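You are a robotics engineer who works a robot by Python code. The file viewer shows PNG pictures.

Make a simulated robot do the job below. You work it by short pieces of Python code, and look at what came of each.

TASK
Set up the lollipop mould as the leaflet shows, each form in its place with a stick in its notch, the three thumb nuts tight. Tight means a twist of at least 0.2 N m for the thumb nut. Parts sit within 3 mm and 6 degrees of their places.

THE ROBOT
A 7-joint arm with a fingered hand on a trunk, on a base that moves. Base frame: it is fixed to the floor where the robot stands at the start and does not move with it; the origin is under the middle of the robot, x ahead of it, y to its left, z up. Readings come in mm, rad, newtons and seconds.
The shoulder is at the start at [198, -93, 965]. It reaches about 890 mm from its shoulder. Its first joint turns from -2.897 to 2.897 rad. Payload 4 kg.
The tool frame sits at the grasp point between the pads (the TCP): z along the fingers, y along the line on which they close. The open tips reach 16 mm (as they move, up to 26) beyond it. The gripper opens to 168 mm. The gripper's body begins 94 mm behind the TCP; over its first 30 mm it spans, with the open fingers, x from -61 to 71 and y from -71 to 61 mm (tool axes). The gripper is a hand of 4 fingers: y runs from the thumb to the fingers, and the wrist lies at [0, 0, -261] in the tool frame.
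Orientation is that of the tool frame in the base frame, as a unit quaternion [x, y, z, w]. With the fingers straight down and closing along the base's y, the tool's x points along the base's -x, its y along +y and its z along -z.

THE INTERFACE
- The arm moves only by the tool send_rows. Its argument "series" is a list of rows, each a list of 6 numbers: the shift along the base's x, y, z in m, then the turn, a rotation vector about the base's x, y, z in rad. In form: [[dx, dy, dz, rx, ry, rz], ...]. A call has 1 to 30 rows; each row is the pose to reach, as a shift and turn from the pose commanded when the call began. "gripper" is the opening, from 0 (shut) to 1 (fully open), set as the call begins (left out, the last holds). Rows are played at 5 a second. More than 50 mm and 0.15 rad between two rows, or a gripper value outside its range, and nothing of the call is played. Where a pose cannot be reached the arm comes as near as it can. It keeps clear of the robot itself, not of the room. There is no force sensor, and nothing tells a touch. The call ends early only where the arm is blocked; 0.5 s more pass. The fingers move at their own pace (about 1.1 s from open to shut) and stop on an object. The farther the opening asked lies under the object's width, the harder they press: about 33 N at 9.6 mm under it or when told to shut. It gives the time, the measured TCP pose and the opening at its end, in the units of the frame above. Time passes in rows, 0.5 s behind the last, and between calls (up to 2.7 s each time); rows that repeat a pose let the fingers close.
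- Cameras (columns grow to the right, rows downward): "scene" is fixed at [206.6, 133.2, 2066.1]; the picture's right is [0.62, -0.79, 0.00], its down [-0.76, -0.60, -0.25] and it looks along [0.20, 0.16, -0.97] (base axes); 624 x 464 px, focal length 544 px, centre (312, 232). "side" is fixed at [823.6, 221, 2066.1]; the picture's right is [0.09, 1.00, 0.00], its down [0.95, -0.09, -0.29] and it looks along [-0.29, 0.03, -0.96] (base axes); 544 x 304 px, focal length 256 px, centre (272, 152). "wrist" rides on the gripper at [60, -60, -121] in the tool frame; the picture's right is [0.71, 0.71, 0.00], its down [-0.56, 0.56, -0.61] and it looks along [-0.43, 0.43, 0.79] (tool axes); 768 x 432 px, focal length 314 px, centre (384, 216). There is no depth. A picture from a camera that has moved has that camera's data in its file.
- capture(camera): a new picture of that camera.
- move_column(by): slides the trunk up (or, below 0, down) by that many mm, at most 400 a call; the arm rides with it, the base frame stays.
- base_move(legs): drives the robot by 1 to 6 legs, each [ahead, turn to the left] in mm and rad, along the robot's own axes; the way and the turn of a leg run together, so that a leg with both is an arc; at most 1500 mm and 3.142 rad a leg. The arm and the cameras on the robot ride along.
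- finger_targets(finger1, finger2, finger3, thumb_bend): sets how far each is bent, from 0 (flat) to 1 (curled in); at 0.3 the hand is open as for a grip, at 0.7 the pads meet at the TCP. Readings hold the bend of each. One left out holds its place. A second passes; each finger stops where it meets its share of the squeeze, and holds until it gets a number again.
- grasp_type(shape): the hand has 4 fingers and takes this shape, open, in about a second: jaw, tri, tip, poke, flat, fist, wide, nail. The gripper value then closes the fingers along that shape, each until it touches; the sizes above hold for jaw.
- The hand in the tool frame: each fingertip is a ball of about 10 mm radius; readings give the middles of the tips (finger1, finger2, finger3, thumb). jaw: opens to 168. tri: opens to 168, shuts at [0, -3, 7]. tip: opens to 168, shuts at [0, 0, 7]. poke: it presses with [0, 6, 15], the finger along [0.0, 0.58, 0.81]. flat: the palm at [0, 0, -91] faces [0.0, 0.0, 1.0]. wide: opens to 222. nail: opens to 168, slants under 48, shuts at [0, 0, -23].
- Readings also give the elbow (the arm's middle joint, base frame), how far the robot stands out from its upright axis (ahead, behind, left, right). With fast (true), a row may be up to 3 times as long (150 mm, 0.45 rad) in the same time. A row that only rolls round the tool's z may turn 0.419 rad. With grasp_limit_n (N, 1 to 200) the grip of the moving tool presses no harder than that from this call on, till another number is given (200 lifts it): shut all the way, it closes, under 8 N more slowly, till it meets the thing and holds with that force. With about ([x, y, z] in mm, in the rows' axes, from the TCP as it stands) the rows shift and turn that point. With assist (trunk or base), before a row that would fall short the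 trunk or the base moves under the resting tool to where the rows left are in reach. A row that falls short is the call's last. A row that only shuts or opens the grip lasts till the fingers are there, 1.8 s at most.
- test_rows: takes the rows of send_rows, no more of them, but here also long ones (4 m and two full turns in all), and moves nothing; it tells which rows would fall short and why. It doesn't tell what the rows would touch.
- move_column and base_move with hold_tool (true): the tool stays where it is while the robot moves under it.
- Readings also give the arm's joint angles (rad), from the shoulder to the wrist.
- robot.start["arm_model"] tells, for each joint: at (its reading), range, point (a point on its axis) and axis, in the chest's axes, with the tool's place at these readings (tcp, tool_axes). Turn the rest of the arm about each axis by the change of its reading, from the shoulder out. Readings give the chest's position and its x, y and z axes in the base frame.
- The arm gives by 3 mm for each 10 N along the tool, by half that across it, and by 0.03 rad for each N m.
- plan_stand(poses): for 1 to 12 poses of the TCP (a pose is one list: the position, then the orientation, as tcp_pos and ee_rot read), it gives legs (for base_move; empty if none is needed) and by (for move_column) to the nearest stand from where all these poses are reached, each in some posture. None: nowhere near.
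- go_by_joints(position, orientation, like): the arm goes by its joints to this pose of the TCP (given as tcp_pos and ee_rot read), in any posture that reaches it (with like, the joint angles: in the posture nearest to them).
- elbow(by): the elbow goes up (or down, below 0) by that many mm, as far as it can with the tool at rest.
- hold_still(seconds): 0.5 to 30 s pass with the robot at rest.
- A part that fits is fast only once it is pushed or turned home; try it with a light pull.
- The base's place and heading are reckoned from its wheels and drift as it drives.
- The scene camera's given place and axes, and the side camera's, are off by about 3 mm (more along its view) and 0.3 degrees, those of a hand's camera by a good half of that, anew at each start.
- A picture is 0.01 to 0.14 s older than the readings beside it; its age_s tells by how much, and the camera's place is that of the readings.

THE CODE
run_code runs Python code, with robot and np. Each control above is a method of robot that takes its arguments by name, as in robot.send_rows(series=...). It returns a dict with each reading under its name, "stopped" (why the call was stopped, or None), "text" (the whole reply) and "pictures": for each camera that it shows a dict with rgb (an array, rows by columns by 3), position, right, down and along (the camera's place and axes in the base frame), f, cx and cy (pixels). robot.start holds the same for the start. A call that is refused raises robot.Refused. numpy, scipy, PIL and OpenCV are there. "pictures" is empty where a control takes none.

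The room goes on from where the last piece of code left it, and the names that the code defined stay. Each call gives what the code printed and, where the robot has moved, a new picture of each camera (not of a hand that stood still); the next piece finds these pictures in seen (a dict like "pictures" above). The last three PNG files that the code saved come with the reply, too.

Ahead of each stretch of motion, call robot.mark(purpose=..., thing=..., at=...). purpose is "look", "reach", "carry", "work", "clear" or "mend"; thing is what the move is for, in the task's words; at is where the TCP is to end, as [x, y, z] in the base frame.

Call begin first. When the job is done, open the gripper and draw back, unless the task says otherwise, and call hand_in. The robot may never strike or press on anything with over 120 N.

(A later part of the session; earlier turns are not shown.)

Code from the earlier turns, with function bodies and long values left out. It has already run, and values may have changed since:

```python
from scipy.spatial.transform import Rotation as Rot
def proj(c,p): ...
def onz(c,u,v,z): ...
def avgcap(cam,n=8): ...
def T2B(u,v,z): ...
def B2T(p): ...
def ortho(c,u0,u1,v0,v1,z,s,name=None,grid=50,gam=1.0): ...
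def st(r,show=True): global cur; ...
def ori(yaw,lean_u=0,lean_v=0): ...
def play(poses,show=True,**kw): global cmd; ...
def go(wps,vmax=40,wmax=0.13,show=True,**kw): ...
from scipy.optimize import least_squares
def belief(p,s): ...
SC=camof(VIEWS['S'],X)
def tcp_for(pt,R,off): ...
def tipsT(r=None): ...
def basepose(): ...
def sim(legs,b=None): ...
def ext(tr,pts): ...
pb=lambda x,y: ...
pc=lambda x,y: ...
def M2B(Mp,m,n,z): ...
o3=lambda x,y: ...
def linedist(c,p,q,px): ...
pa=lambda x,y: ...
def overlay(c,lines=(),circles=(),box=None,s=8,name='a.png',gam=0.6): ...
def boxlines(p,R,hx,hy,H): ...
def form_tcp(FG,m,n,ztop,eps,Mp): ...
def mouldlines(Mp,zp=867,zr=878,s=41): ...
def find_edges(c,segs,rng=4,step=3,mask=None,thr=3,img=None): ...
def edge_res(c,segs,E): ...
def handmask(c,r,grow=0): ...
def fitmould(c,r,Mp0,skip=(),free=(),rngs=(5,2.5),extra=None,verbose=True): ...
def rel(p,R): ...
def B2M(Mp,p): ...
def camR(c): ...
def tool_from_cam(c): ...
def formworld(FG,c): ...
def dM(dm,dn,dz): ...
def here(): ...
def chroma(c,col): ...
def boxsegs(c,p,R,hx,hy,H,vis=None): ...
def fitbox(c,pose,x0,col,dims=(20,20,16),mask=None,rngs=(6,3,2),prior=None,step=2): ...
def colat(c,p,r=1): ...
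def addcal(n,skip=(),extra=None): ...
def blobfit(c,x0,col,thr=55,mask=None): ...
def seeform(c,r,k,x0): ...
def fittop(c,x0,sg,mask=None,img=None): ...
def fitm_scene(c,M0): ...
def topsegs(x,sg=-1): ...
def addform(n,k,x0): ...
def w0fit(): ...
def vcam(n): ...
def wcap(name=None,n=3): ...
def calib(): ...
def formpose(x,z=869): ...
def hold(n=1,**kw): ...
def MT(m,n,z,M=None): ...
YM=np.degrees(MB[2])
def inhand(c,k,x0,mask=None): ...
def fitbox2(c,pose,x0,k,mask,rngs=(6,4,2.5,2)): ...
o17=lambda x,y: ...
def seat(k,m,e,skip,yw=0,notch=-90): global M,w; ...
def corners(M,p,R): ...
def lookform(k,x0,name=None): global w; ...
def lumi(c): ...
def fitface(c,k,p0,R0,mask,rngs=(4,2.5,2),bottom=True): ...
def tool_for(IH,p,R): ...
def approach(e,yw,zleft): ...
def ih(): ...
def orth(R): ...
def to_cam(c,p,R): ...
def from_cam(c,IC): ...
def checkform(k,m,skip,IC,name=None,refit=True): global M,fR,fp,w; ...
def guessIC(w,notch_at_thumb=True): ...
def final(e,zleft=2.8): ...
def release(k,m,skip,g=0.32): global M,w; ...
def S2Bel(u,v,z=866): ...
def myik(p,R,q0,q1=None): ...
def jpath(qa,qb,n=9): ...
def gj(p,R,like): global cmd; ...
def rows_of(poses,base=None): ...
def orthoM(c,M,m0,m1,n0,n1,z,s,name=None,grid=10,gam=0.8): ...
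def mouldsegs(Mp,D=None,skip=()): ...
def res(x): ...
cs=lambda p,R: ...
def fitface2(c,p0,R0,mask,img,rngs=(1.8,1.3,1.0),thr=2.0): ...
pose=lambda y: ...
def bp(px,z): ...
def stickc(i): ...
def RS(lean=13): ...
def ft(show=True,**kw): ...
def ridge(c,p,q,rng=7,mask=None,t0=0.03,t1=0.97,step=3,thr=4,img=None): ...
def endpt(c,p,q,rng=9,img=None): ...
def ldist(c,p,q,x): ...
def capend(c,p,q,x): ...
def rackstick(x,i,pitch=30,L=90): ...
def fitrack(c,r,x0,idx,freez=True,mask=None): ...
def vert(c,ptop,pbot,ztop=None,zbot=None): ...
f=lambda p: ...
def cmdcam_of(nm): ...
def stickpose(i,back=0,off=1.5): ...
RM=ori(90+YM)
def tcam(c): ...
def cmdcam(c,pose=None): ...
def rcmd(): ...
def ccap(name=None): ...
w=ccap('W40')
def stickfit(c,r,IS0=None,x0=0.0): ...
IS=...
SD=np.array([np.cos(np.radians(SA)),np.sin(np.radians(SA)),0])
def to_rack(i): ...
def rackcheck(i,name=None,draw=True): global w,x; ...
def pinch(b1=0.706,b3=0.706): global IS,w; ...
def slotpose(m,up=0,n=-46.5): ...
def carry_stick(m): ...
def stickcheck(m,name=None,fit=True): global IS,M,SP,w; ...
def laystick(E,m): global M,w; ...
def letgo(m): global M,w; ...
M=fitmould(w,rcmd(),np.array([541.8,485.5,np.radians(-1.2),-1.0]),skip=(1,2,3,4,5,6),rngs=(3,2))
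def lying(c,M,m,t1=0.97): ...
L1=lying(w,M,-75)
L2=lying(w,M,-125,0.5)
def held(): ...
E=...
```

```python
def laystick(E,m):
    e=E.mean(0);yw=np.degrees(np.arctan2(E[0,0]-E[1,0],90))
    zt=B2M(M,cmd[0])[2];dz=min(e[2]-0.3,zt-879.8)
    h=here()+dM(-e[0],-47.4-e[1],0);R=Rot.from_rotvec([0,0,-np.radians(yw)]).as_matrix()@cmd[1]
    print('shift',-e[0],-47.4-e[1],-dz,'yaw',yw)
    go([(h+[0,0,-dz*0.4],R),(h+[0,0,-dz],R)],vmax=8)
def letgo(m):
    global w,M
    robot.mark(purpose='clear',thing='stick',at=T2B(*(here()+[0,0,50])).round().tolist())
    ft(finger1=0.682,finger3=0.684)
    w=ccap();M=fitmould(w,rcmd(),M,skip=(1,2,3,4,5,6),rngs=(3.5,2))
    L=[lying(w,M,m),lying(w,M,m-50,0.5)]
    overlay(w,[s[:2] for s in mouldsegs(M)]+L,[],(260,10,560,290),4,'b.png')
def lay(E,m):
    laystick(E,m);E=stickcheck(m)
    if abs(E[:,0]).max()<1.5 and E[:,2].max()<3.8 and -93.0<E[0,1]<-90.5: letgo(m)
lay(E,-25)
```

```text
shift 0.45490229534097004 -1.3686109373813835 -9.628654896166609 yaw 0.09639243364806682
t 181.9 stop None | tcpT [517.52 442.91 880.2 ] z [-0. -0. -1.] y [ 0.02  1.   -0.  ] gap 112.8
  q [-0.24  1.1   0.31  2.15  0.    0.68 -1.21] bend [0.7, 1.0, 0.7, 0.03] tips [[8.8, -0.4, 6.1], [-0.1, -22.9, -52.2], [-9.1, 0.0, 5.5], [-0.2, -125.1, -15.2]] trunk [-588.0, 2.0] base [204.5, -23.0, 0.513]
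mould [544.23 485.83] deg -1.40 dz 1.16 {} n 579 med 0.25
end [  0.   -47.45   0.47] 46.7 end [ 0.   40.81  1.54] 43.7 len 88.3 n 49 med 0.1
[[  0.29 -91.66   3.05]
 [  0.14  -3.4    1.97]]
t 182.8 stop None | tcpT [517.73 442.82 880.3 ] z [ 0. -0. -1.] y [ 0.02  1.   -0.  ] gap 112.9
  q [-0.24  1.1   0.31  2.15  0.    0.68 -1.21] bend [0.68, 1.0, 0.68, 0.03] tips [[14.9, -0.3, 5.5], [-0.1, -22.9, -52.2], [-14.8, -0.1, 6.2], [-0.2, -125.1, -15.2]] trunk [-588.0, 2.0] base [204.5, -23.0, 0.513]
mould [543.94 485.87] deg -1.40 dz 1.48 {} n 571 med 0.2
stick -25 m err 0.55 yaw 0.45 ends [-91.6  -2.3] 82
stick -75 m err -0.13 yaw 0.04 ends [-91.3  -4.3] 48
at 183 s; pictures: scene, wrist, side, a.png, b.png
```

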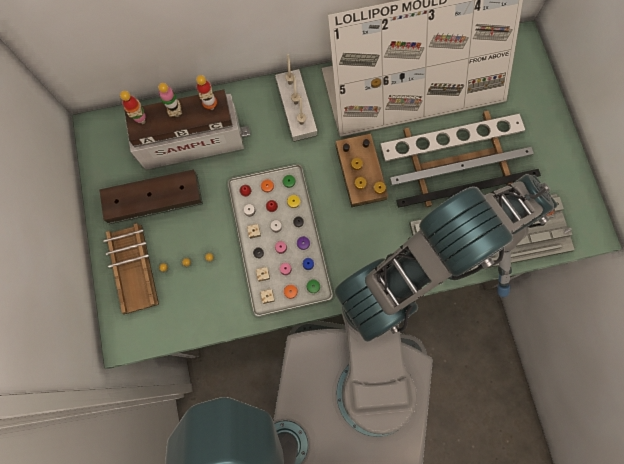

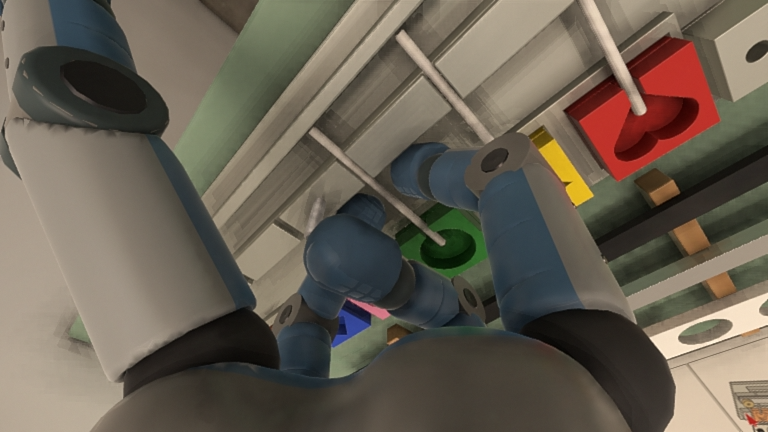

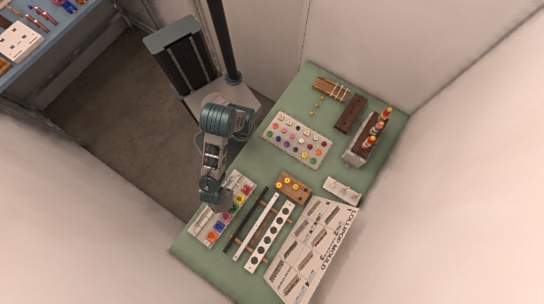

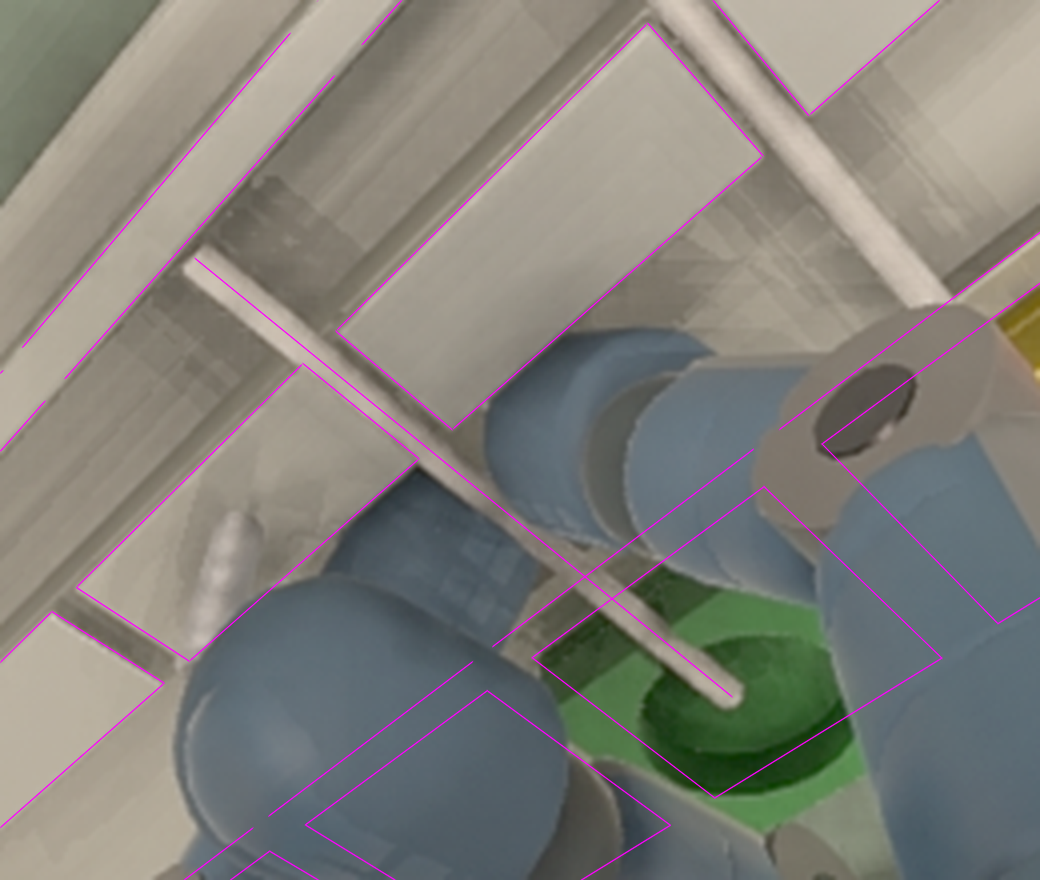

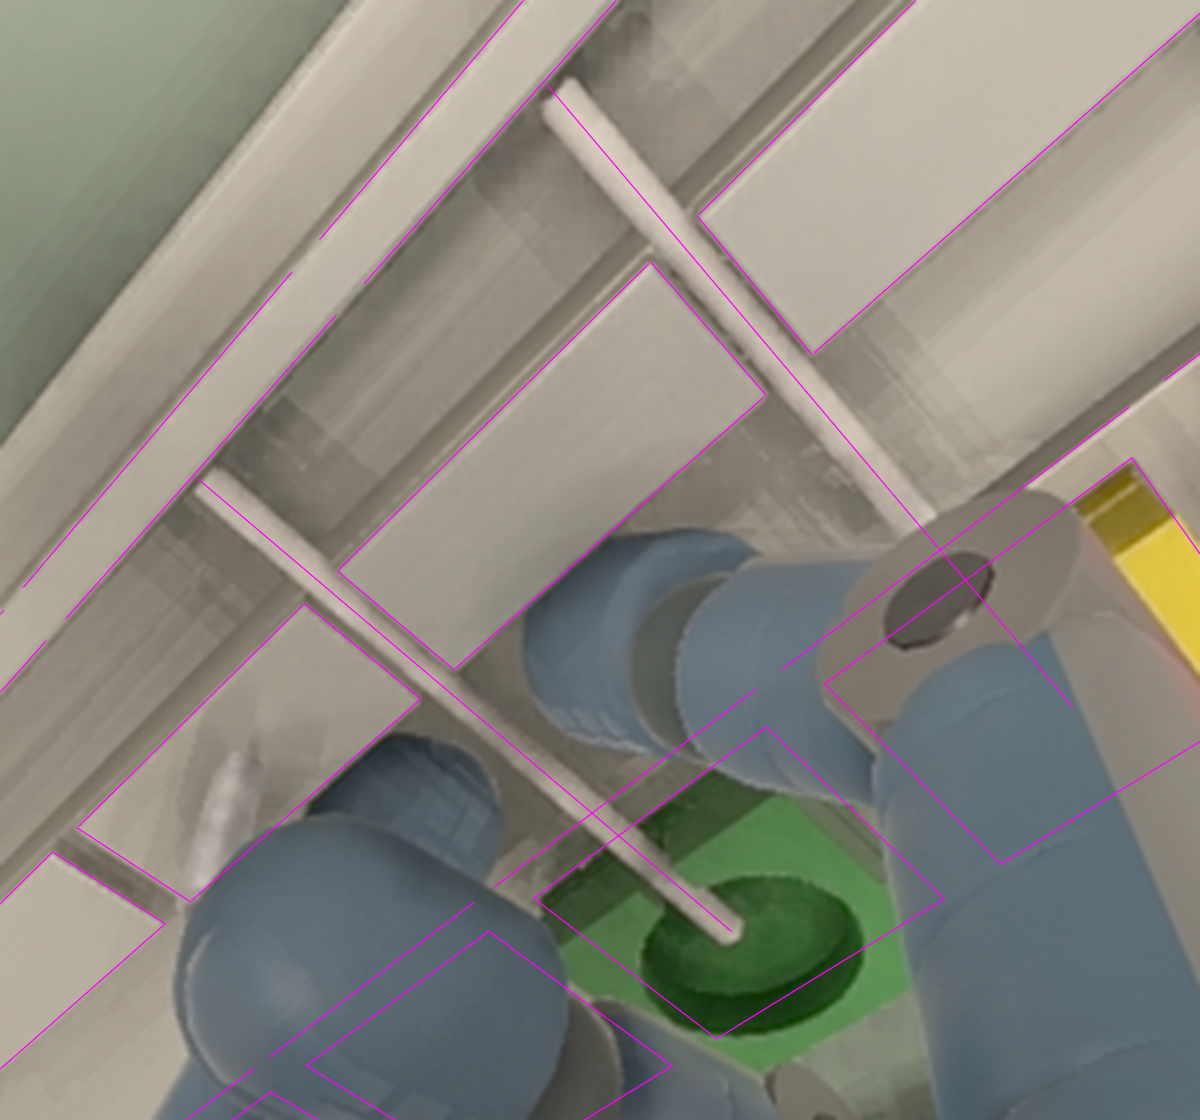

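```python
def fetch(i,m):
    global E
    to_rack(i);c_=rackcheck(i)
    if abs(c_[0])>1.2 or abs(c_[1]+4)>2:
        print('off centre',c_);return
    pinch()
    if held():
        carry_stick(m);E=stickcheck(m)
fetch(4,25)
```

```text
t 188.1 stop None | tcpT [-274.75  561.22  875.8 ] z [-0.    0.05 -1.  ] y [-1.   -0.07 -0.  ] gap 112.8
  q [-1.42  0.21  0.67  1.57  0.06  0.86 -0.84] bend [0.68, 1.0, 0.68, 0.03] tips [[13.3, -0.3, 6.4], [-0.1, -22.9, -52.2], [-13.5, -0.5, 5.9], [-0.2, -125.1, -15.2]] trunk [-588.0, 2.0] base [204.5, -23.0, 0.513]
rack [-269.47  531.45  873.9 ] 3.65 67 0.21 [(4, 1, np.float64(-0.0)), (4, -1, np.float64(-1.0)), (5, 1, np.float64(-0.3)), (6, 1, np.float64(0.1))] [(4, np.float64(0.07)), (5, np.float64(-0.07)), (6, np.float64(-0.35))]
stick in tool [-0.39 41.6   3.02] [ -0.23 -48.4    3.01]
t 189.4 stop None | tcpT [-275.23  560.55  877.3 ] z [-0.    0.05 -1.  ] y [-1.   -0.07 -0.  ] gap 113.0
  q [-1.42  0.21  0.67  1.57  0.06  0.86 -0.84] bend [0.7, 1.0, 0.69, 0.03] tips [[9.7, 0.3, 8.0], [-0.1, -22.9, -52.2], [-10.0, 0.3, 7.8], [-0.2, -125.1, -15.2]] trunk [-588.0, 2.0] base [204.5, -23.0, 0.513]
end [  0.   -48.52   3.37] 31.0 end [ 0.   40.08  2.94] 32.7 len 88.6 n 48 med 0.09
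t 195.1 stop None | tcpT [567.08 441.3  890.8 ] z [-0.  0. -1.] y [0.02 1.   0.  ] gap 112.8
  q [-0.14  1.03  0.38  2.    0.    0.76 -1.24] bend [0.7, 1.0, 0.7, 0.03] tips [[9.2, 0.1, 6.8], [-0.1, -22.9, -52.2], [-8.7, -0.3, 7.0], [-0.2, -125.1, -15.2]] trunk [-588.0, 2.0] base [204.5, -23.0, 0.513]
mould [543.95 486.4 ] deg -1.20 dz 0.81 {} n 546 med 0.21
end [  0.   -49.5    3.24] 8.9 end [ 0.   37.06  1.84] 6.1 len 86.6 n 8 med 0.21
[[ -0.11 -92.82  10.25]
 [ -0.11  -6.26  11.65]]
at 195 s; pictures: scene, wrist, side, a.png
```

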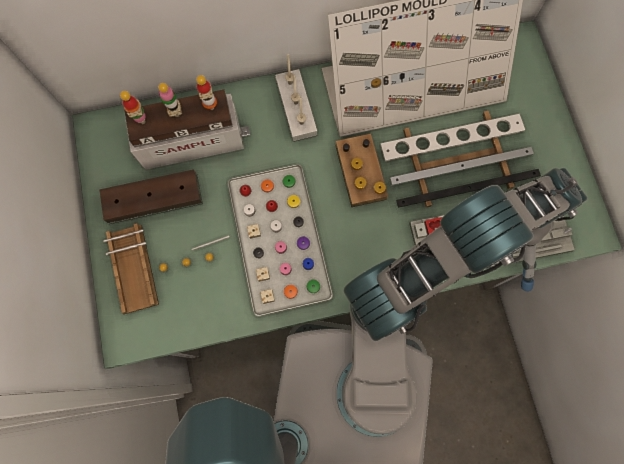

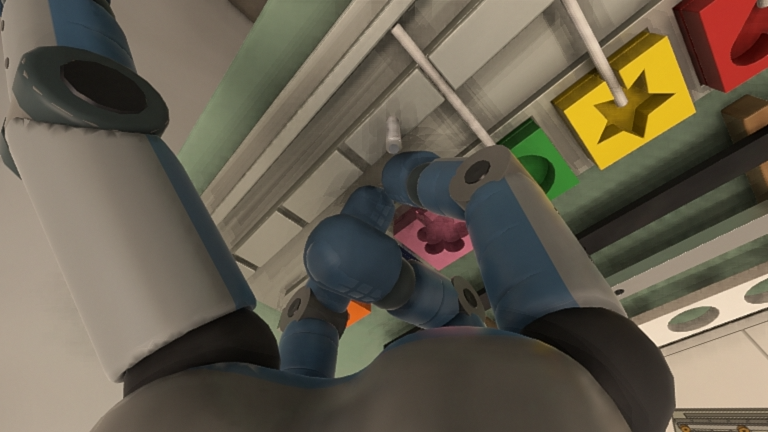

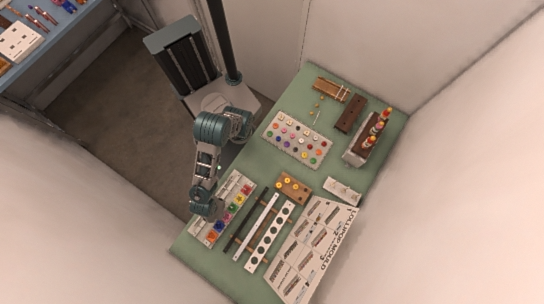

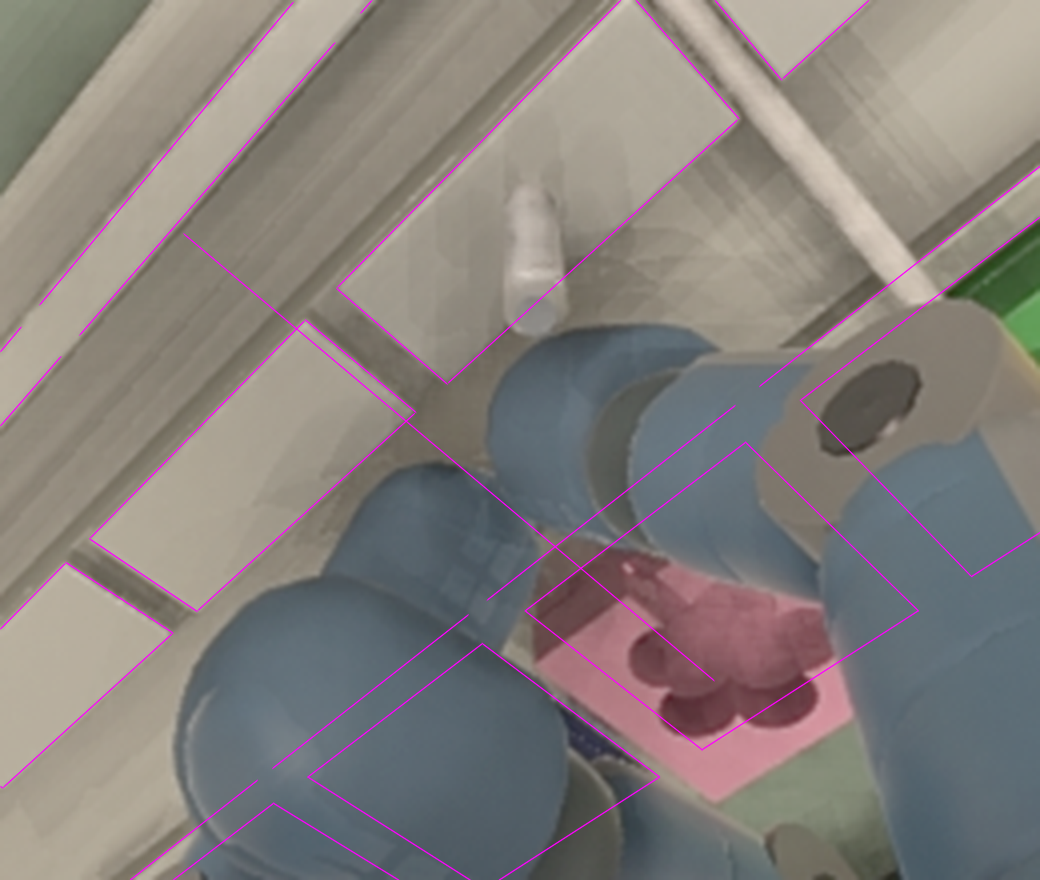

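```python
def stickpose(i,back=0,off=3.8): return tcp_for(stickc(i)-SD*off,RS(),(0,0,3.5+back))
S3=np.array([-269.0,531.3,873.9])
robot.mark(purpose='reach',thing='stick',at=T2B(*stickpose(5)).round().tolist())
ft(finger1=0.682,finger3=0.684)
to_rack(5);c_=rackcheck(5)
sc=avgcap('scene',3);S2=dict(SC,rgb=sc['rgb'])
ortho(S2,-340,40,430,740,853,3.5,'b.png')
```

```text
t 195.9 stop None | tcpT [567.1  441.44 891.1 ] z [ 0.  0. -1.] y [0.02 1.   0.  ] gap 113.0
  q [-0.15  1.03  0.38  2.    0.    0.76 -1.24] bend [0.68, 1.0, 0.68, 0.03] tips [[13.2, -0.1, 7.0], [-0.1, -22.9, -52.2], [-14.3, -0.5, 6.9], [-0.2, -125.1, -15.2]] trunk [-588.0, 2.0] base [204.5, -23.0, 0.513]
t 201.4 stop None | tcpT [-276.86  592.73  877.  ] z [-0.    0.05 -1.  ] y [-1.   -0.07 -0.  ] gap 113.0
  q [-1.35  0.17  0.74  1.45  0.06  0.92 -0.86] bend [0.68, 1.0, 0.68, 0.02] tips [[13.2, -0.1, 7.0], [-0.1, -22.9, -52.2], [-14.3, -0.5, 6.9], [-0.6, -125.5, -15.2]] trunk [-588.0, 2.0] base [204.5, -23.0, 0.513]
rack [-268.77  531.03  873.9 ] 3.79 51 0.13 [(5, 1, np.float64(-1.8)), (5, -1, np.float64(-0.0)), (6, 1, np.float64(-2.3))] [(5, np.float64(0.02)), (6, np.float64(-0.03))]
stick in tool [ 0.32 41.02  3.48] [  0.26 -48.98   3.49]
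at 201 s; pictures: scene, wrist, side, a.png, b.png
```

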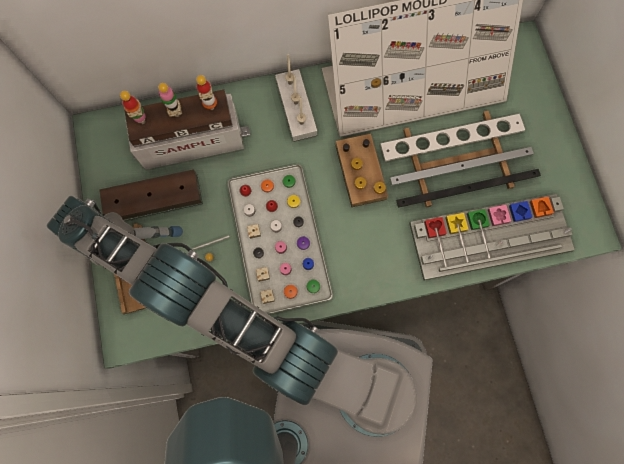

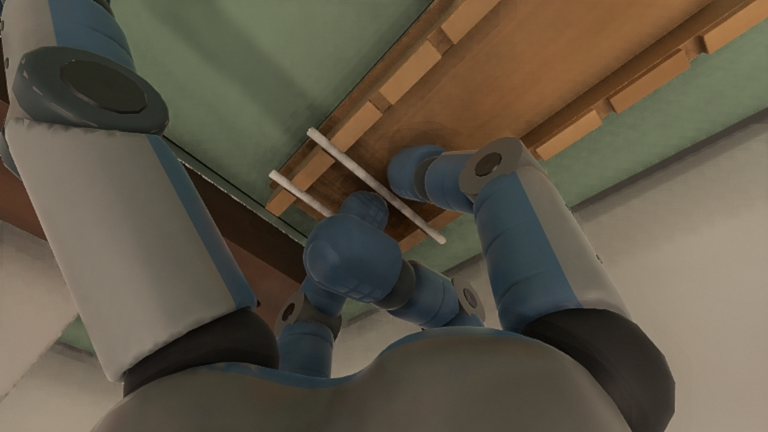

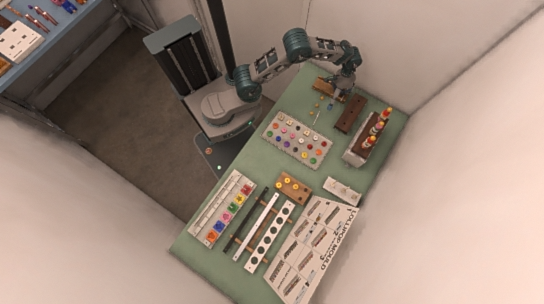

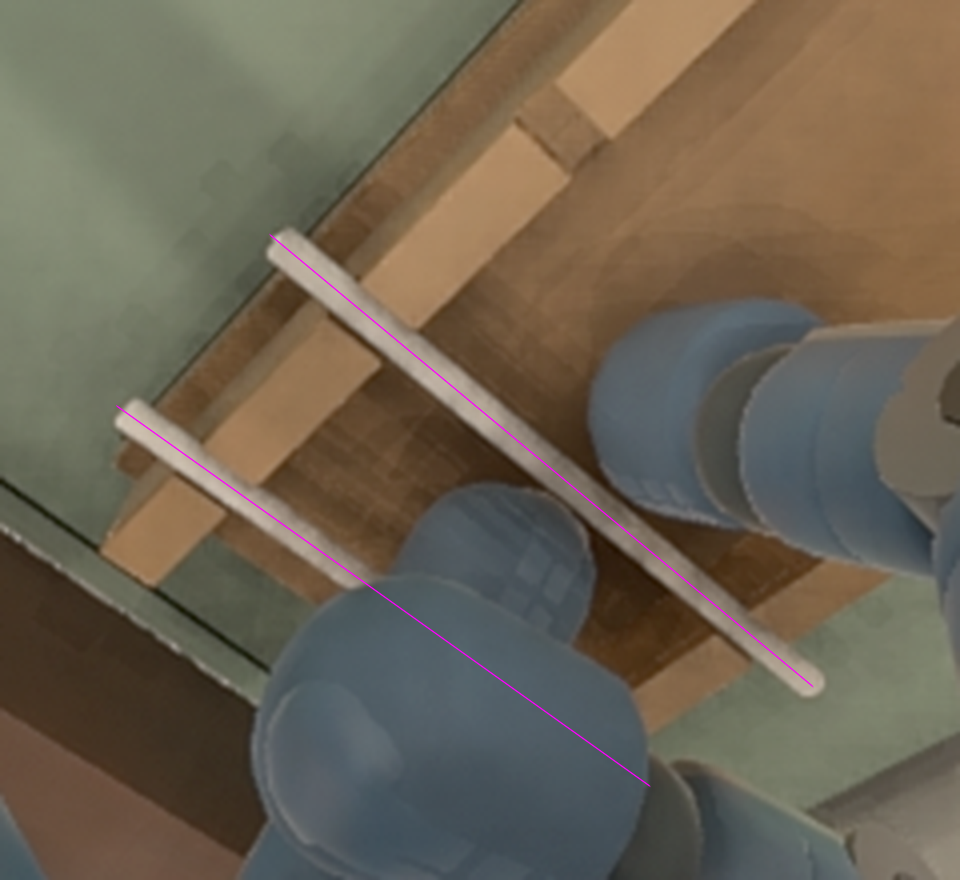

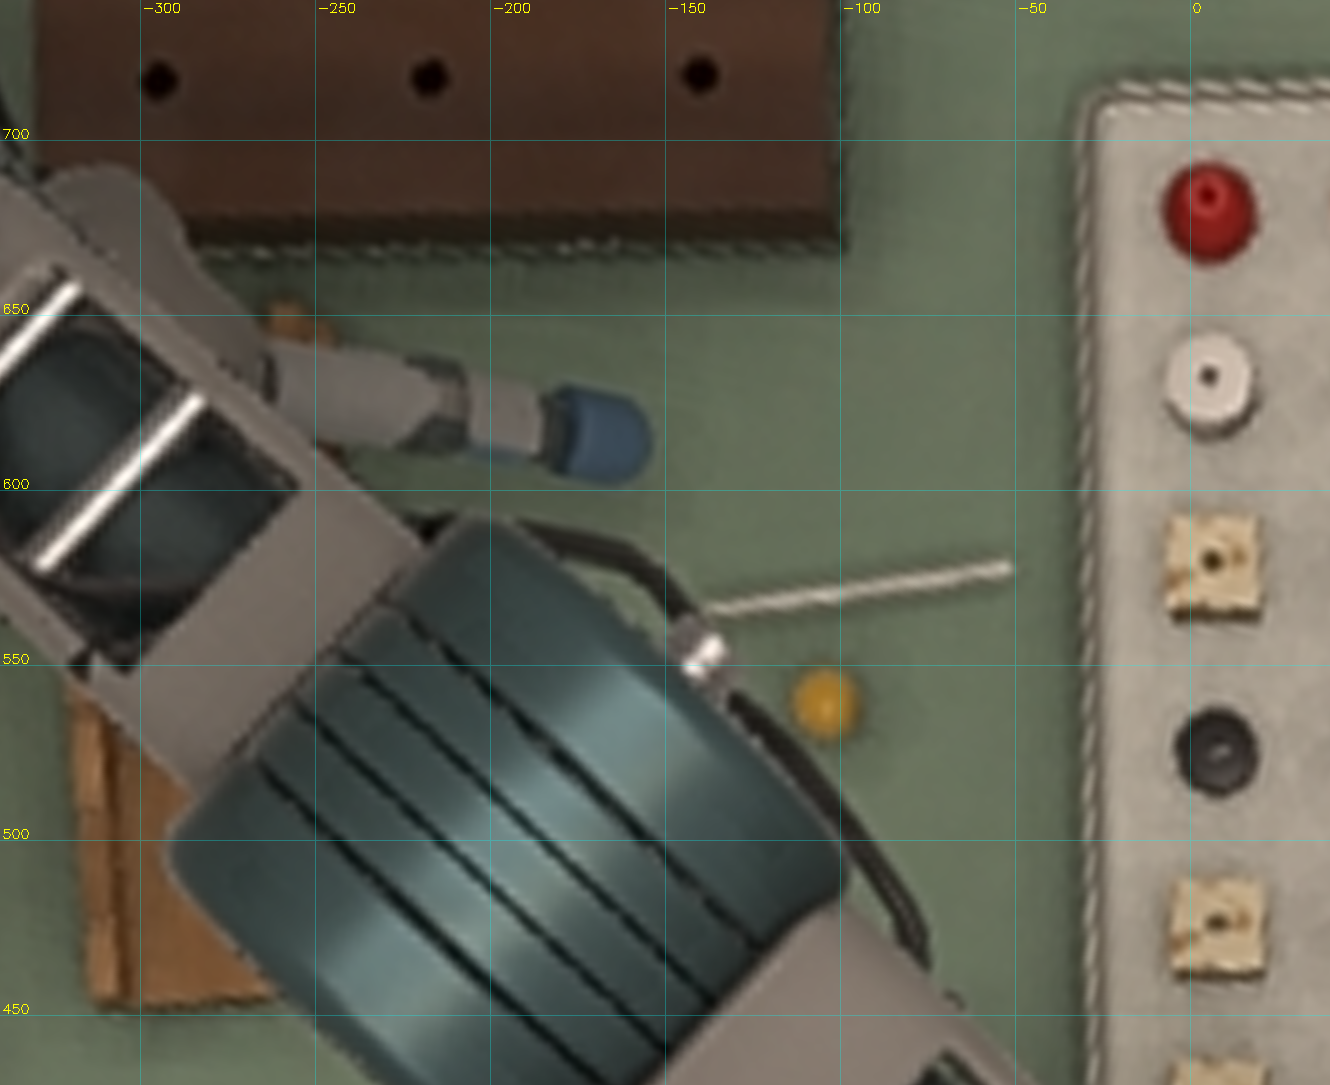

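```python
pinch(0.709,0.709)
```

```text
t 202.7 stop None | tcpT [-277.16  592.62  877.1 ] z [-0.    0.05 -1.  ] y [-1.   -0.07 -0.  ] gap 112.7
  q [-1.35  0.17  0.74  1.45  0.06  0.92 -0.86] bend [0.7, 1.0, 0.7, 0.02] tips [[10.2, -0.2, 6.6], [-0.1, -22.9, -52.2], [-9.2, 0.3, 7.4], [-0.6, -125.5, -15.2]] trunk [-588.0, 2.0] base [204.5, -23.0, 0.513]
end [  0.   -48.23   3.79] 39.1 end [ 0.   41.78  4.19] 24.4 len 90.0 n 48 med 0.1
at 203 s; pictures: scene, wrist, side, a.png
```

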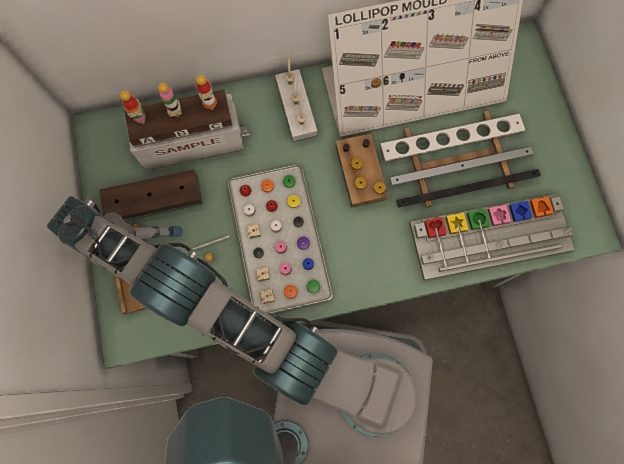

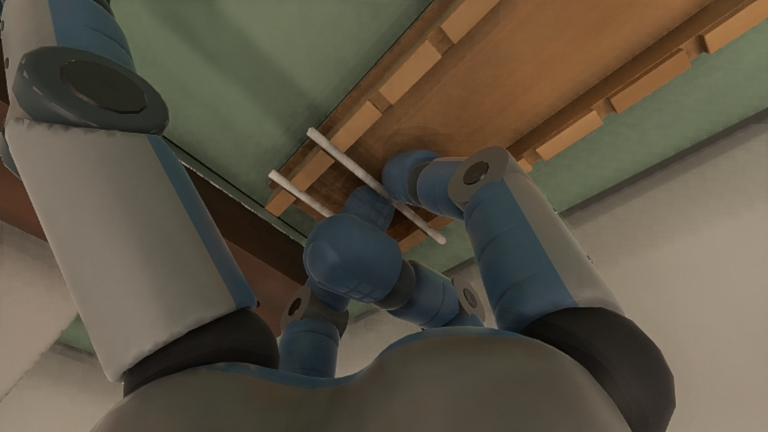

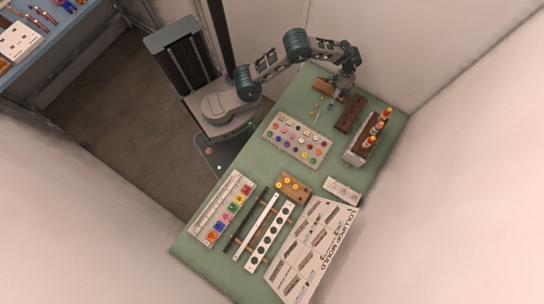

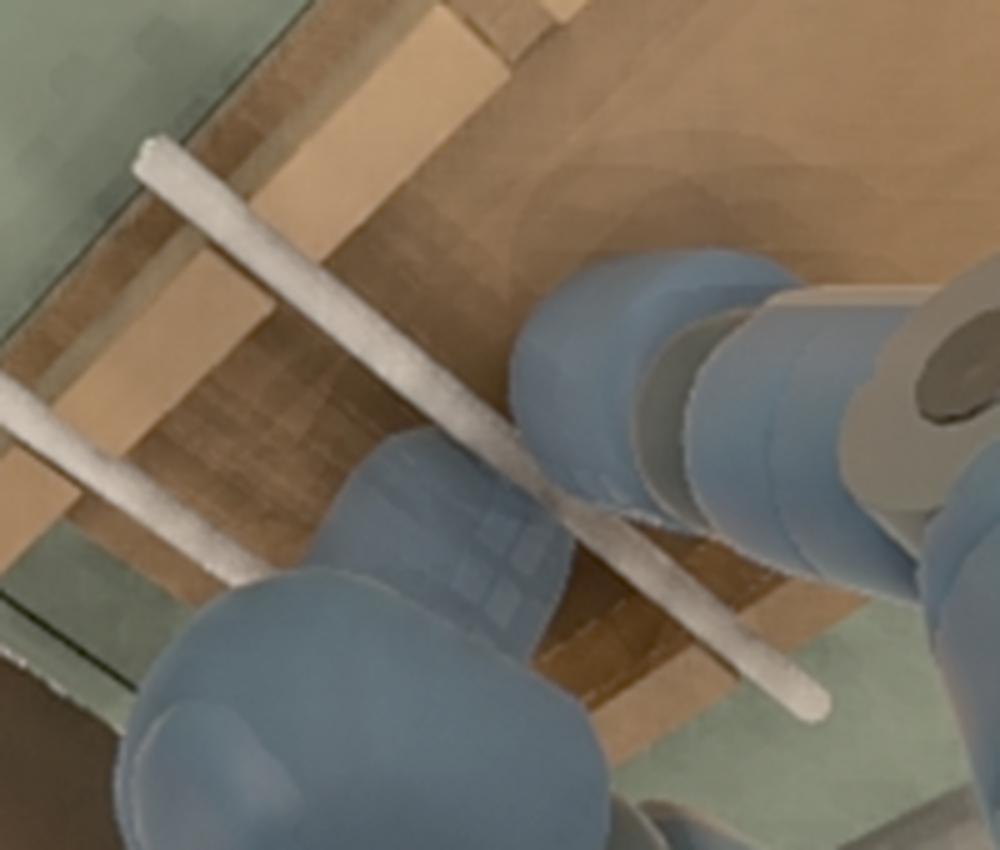

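```python
robot.mark(purpose='carry',thing='stick',at=T2B(*slotpose(25,2)).round().tolist())
h=here()
play([(T2B(*(h+d)),cmd[1]) for d in([0,0,3],[0,0,10],[1,0,20],[3,-1,30],[5,-2,35])])
w=ccap();IS=stickfit(w,cur,IS)
overlay(w,[],[],(280,100,480,270),5,'a.png',gam=0.6)
```

```text
t 204.0 stop None | tcpT [-271.66  589.13  913.3 ] z [-0.    0.05 -1.  ] y [-1.   -0.07 -0.  ] gap 112.7
  q [-1.35  0.16  0.66  1.46  0.07  0.99 -0.87] bend [0.7, 1.0, 0.7, 0.02] tips [[8.2, -0.7, 7.0], [-0.1, -22.9, -52.2], [-9.2, 0.3, 7.4], [-0.6, -125.5, -15.2]] trunk [-588.0, 2.0] base [204.5, -23.0, 0.513]
end [  0.   -48.07   3.36] 26.0 end [ 0.   41.44  3.32] 29.0 len 89.5 n 49 med 0.03
at 204 s; pictures: scene, wrist, side, a.png
```

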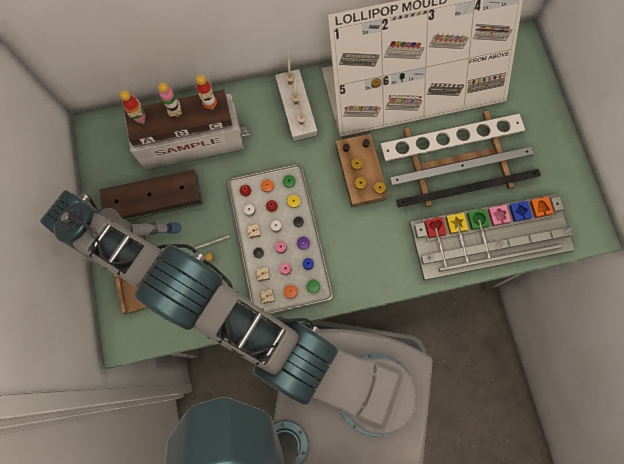

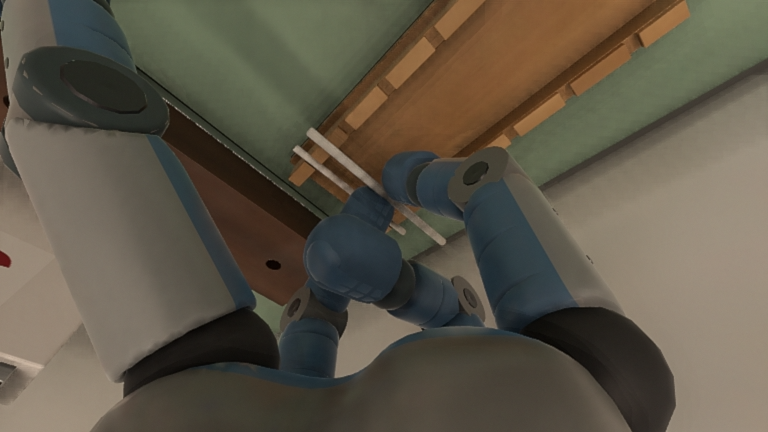

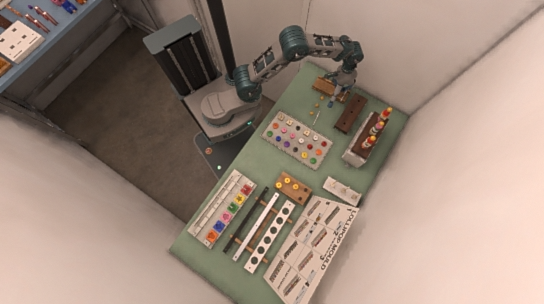

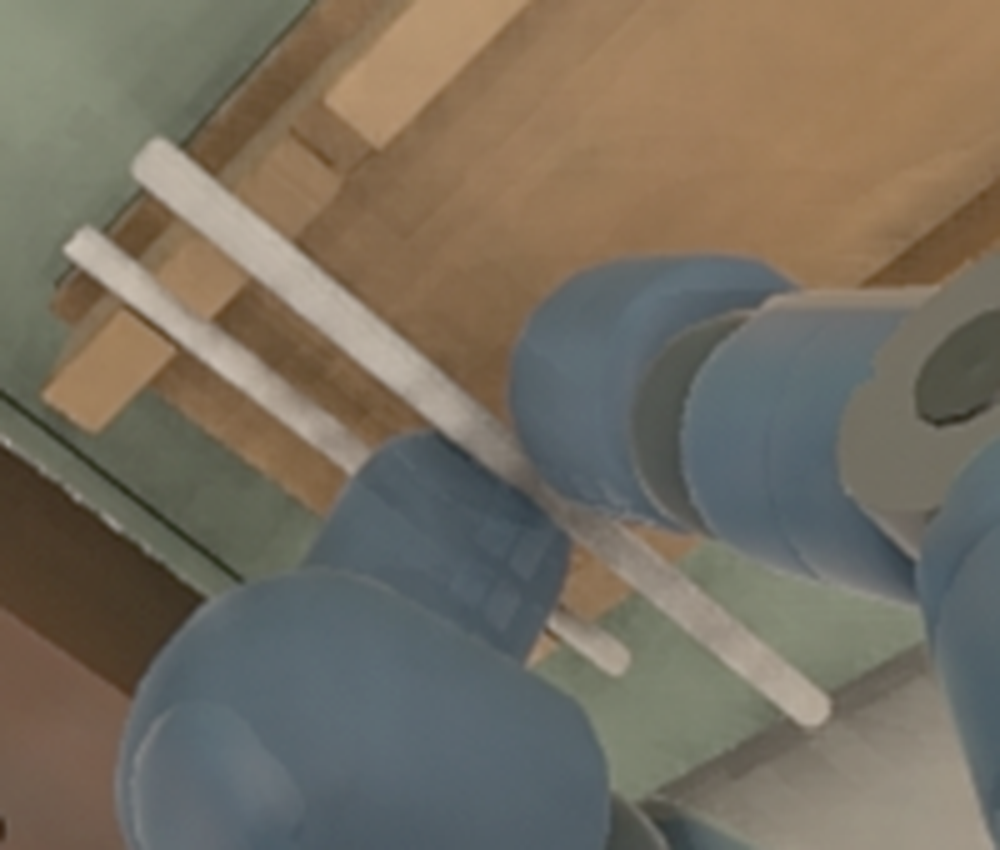

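```python
def carry2(m):
    hv=slotpose(m,12,-44.6);h=here()
    go([(h+[42,(570-h[1])*0.2,26],ori(181)),((-40,(h[1]+575)/2,952),ori(164)),((190,578,955),ori(132)),((min(hv[0]-110,420),535,953),ori(103)),(hv+[-42,30,52],ori(93)),(hv+[-4,3,24],ori(90+YM+0.5)),(hv,RM)],44,0.13)
carry2(25);E=stickcheck(25)
```

```text
t 209.0 stop None | tcpT [567.96 443.06 889.8 ] z [ 0. -0. -1.] y [ 0.02  1.   -0.  ] gap 112.7
  q [-0.13  1.01  0.38  2.01  0.    0.76 -1.23] bend [0.7, 1.0, 0.7, 0.02] tips [[8.2, -0.7, 7.0], [-0.1, -22.9, -52.2], [-9.2, 0.3, 7.4], [-0.6, -125.5, -15.2]] trunk [-588.0, 2.0] base [204.5, -23.0, 0.513]
mould [544.02 485.75] deg -1.28 dz 0.84 {} n 546 med 0.21
end [  0.   -47.85   2.06] 40.5 end [ 0.   41.21  1.94] 50.9 len 89.1 n 49 med 0.07
[[ -0.06 -90.78  11.4 ]
 [ -0.19  -1.72  11.51]]
at 209 s; pictures: scene, wrist, side, a.png
```

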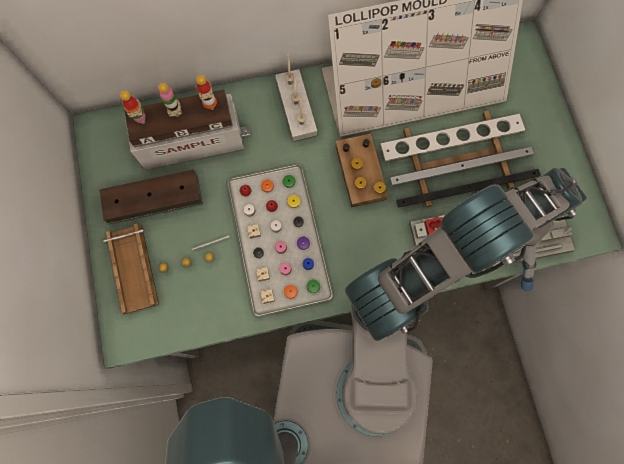

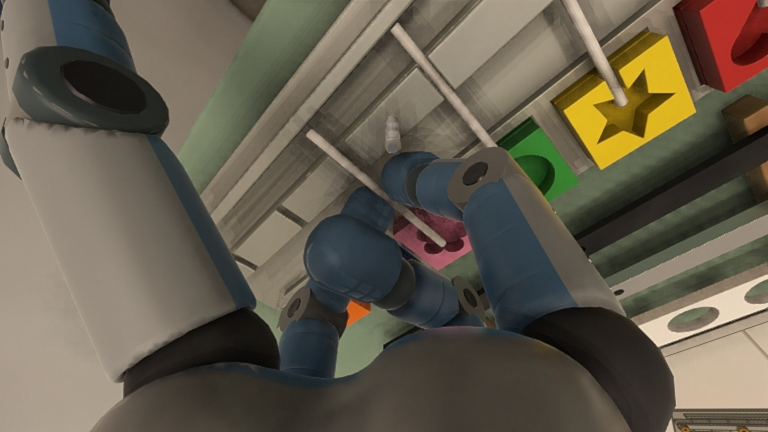

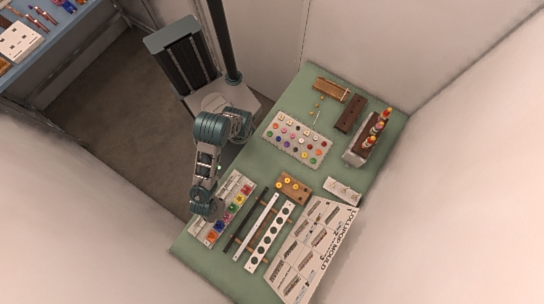

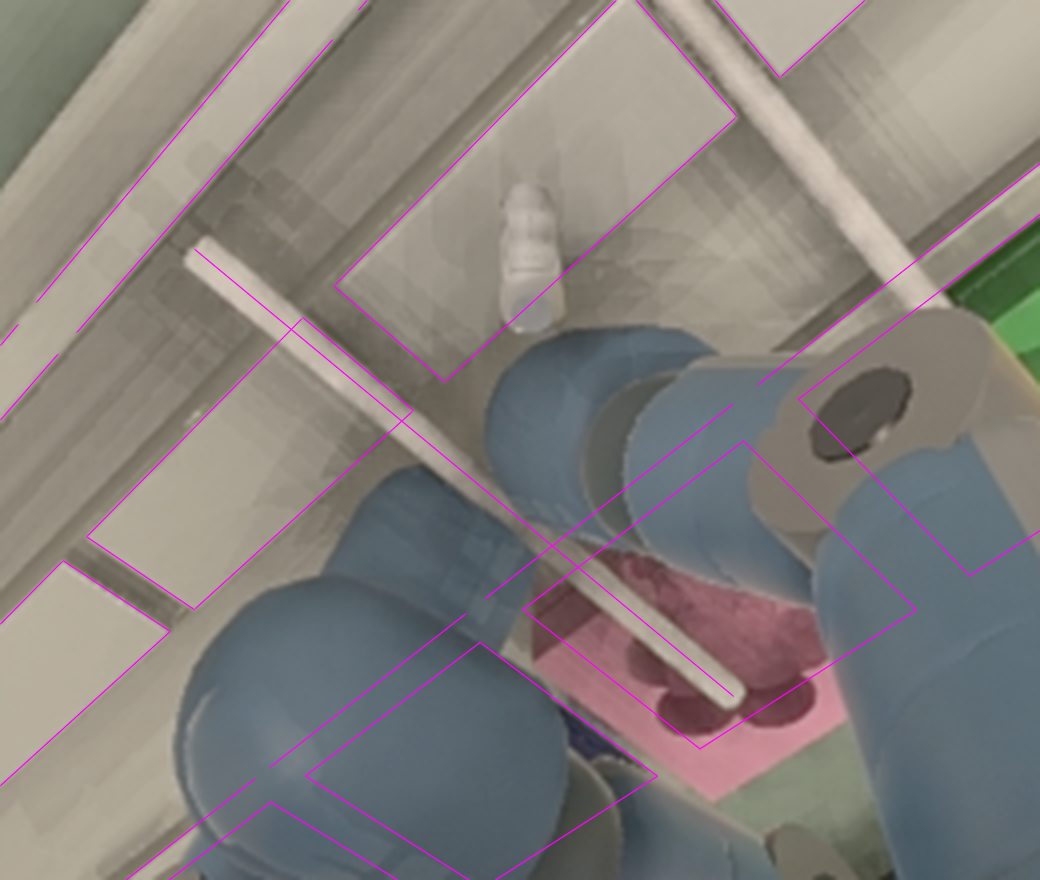

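```python
lay(E,25)
# height of the brown block next to the last stick, from the scene picture and a hand picture
print(B2T(SC['position']))
```

```text
shift 0.12345947668405088 -1.1472593043283084 -10.157244010059344 yaw 0.07998519200955037
t 209.9 stop None | tcpT [567.93 442.   879.9 ] z [ 0. -0. -1.] y [ 0.02  1.   -0.  ] gap 112.6
  q [-0.13  1.01  0.4   2.02  0.    0.72 -1.23] bend [0.7, 1.0, 0.7, 0.02] tips [[8.2, -0.7, 7.0], [-0.1, -22.9, -52.2], [-9.2, -0.1, 6.7], [-0.6, -125.5, -15.2]] trunk [-588.0, 2.0] base [204.5, -23.0, 0.513]
mould [543.7  485.45] deg -1.32 dz 1.29 {} n 531 med 0.18
end [  0.   -47.49   0.07] 42.5 end [ 0.   41.61  4.07] 20.9 len 89.2 n 46 med 0.09
[[  0.37 -91.25   2.78]
 [  0.31  -2.15  -1.23]]
t 210.8 stop None | tcpT [567.99 441.92 879.9 ] z [ 0.01 -0.   -1.  ] y [ 0.02  1.   -0.  ] gap 113.2
  q [-0.13  1.01  0.4   2.02  0.    0.72 -1.23] bend [0.68, 1.0, 0.68, 0.02] tips [[13.8, -0.2, 6.3], [-0.1, -22.9, -52.2], [-14.0, -0.3, 5.4], [-0.6, -125.5, -15.2]] trunk [-588.0, 2.0] base [204.5, -23.0, 0.513]
mould [543.7  485.58] deg -1.31 dz 1.46 {} n 517 med 0.18
stick 25 m err 0.32 yaw -0.13 ends [-91.4  -2.3] 79
stick -25 m err 0.25 yaw 0.84 ends [-91.6  -5. ] 48
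[  74.67  234.59 2065.52]
at 211 s; pictures: scene, wrist, side, a.png, b.png
```

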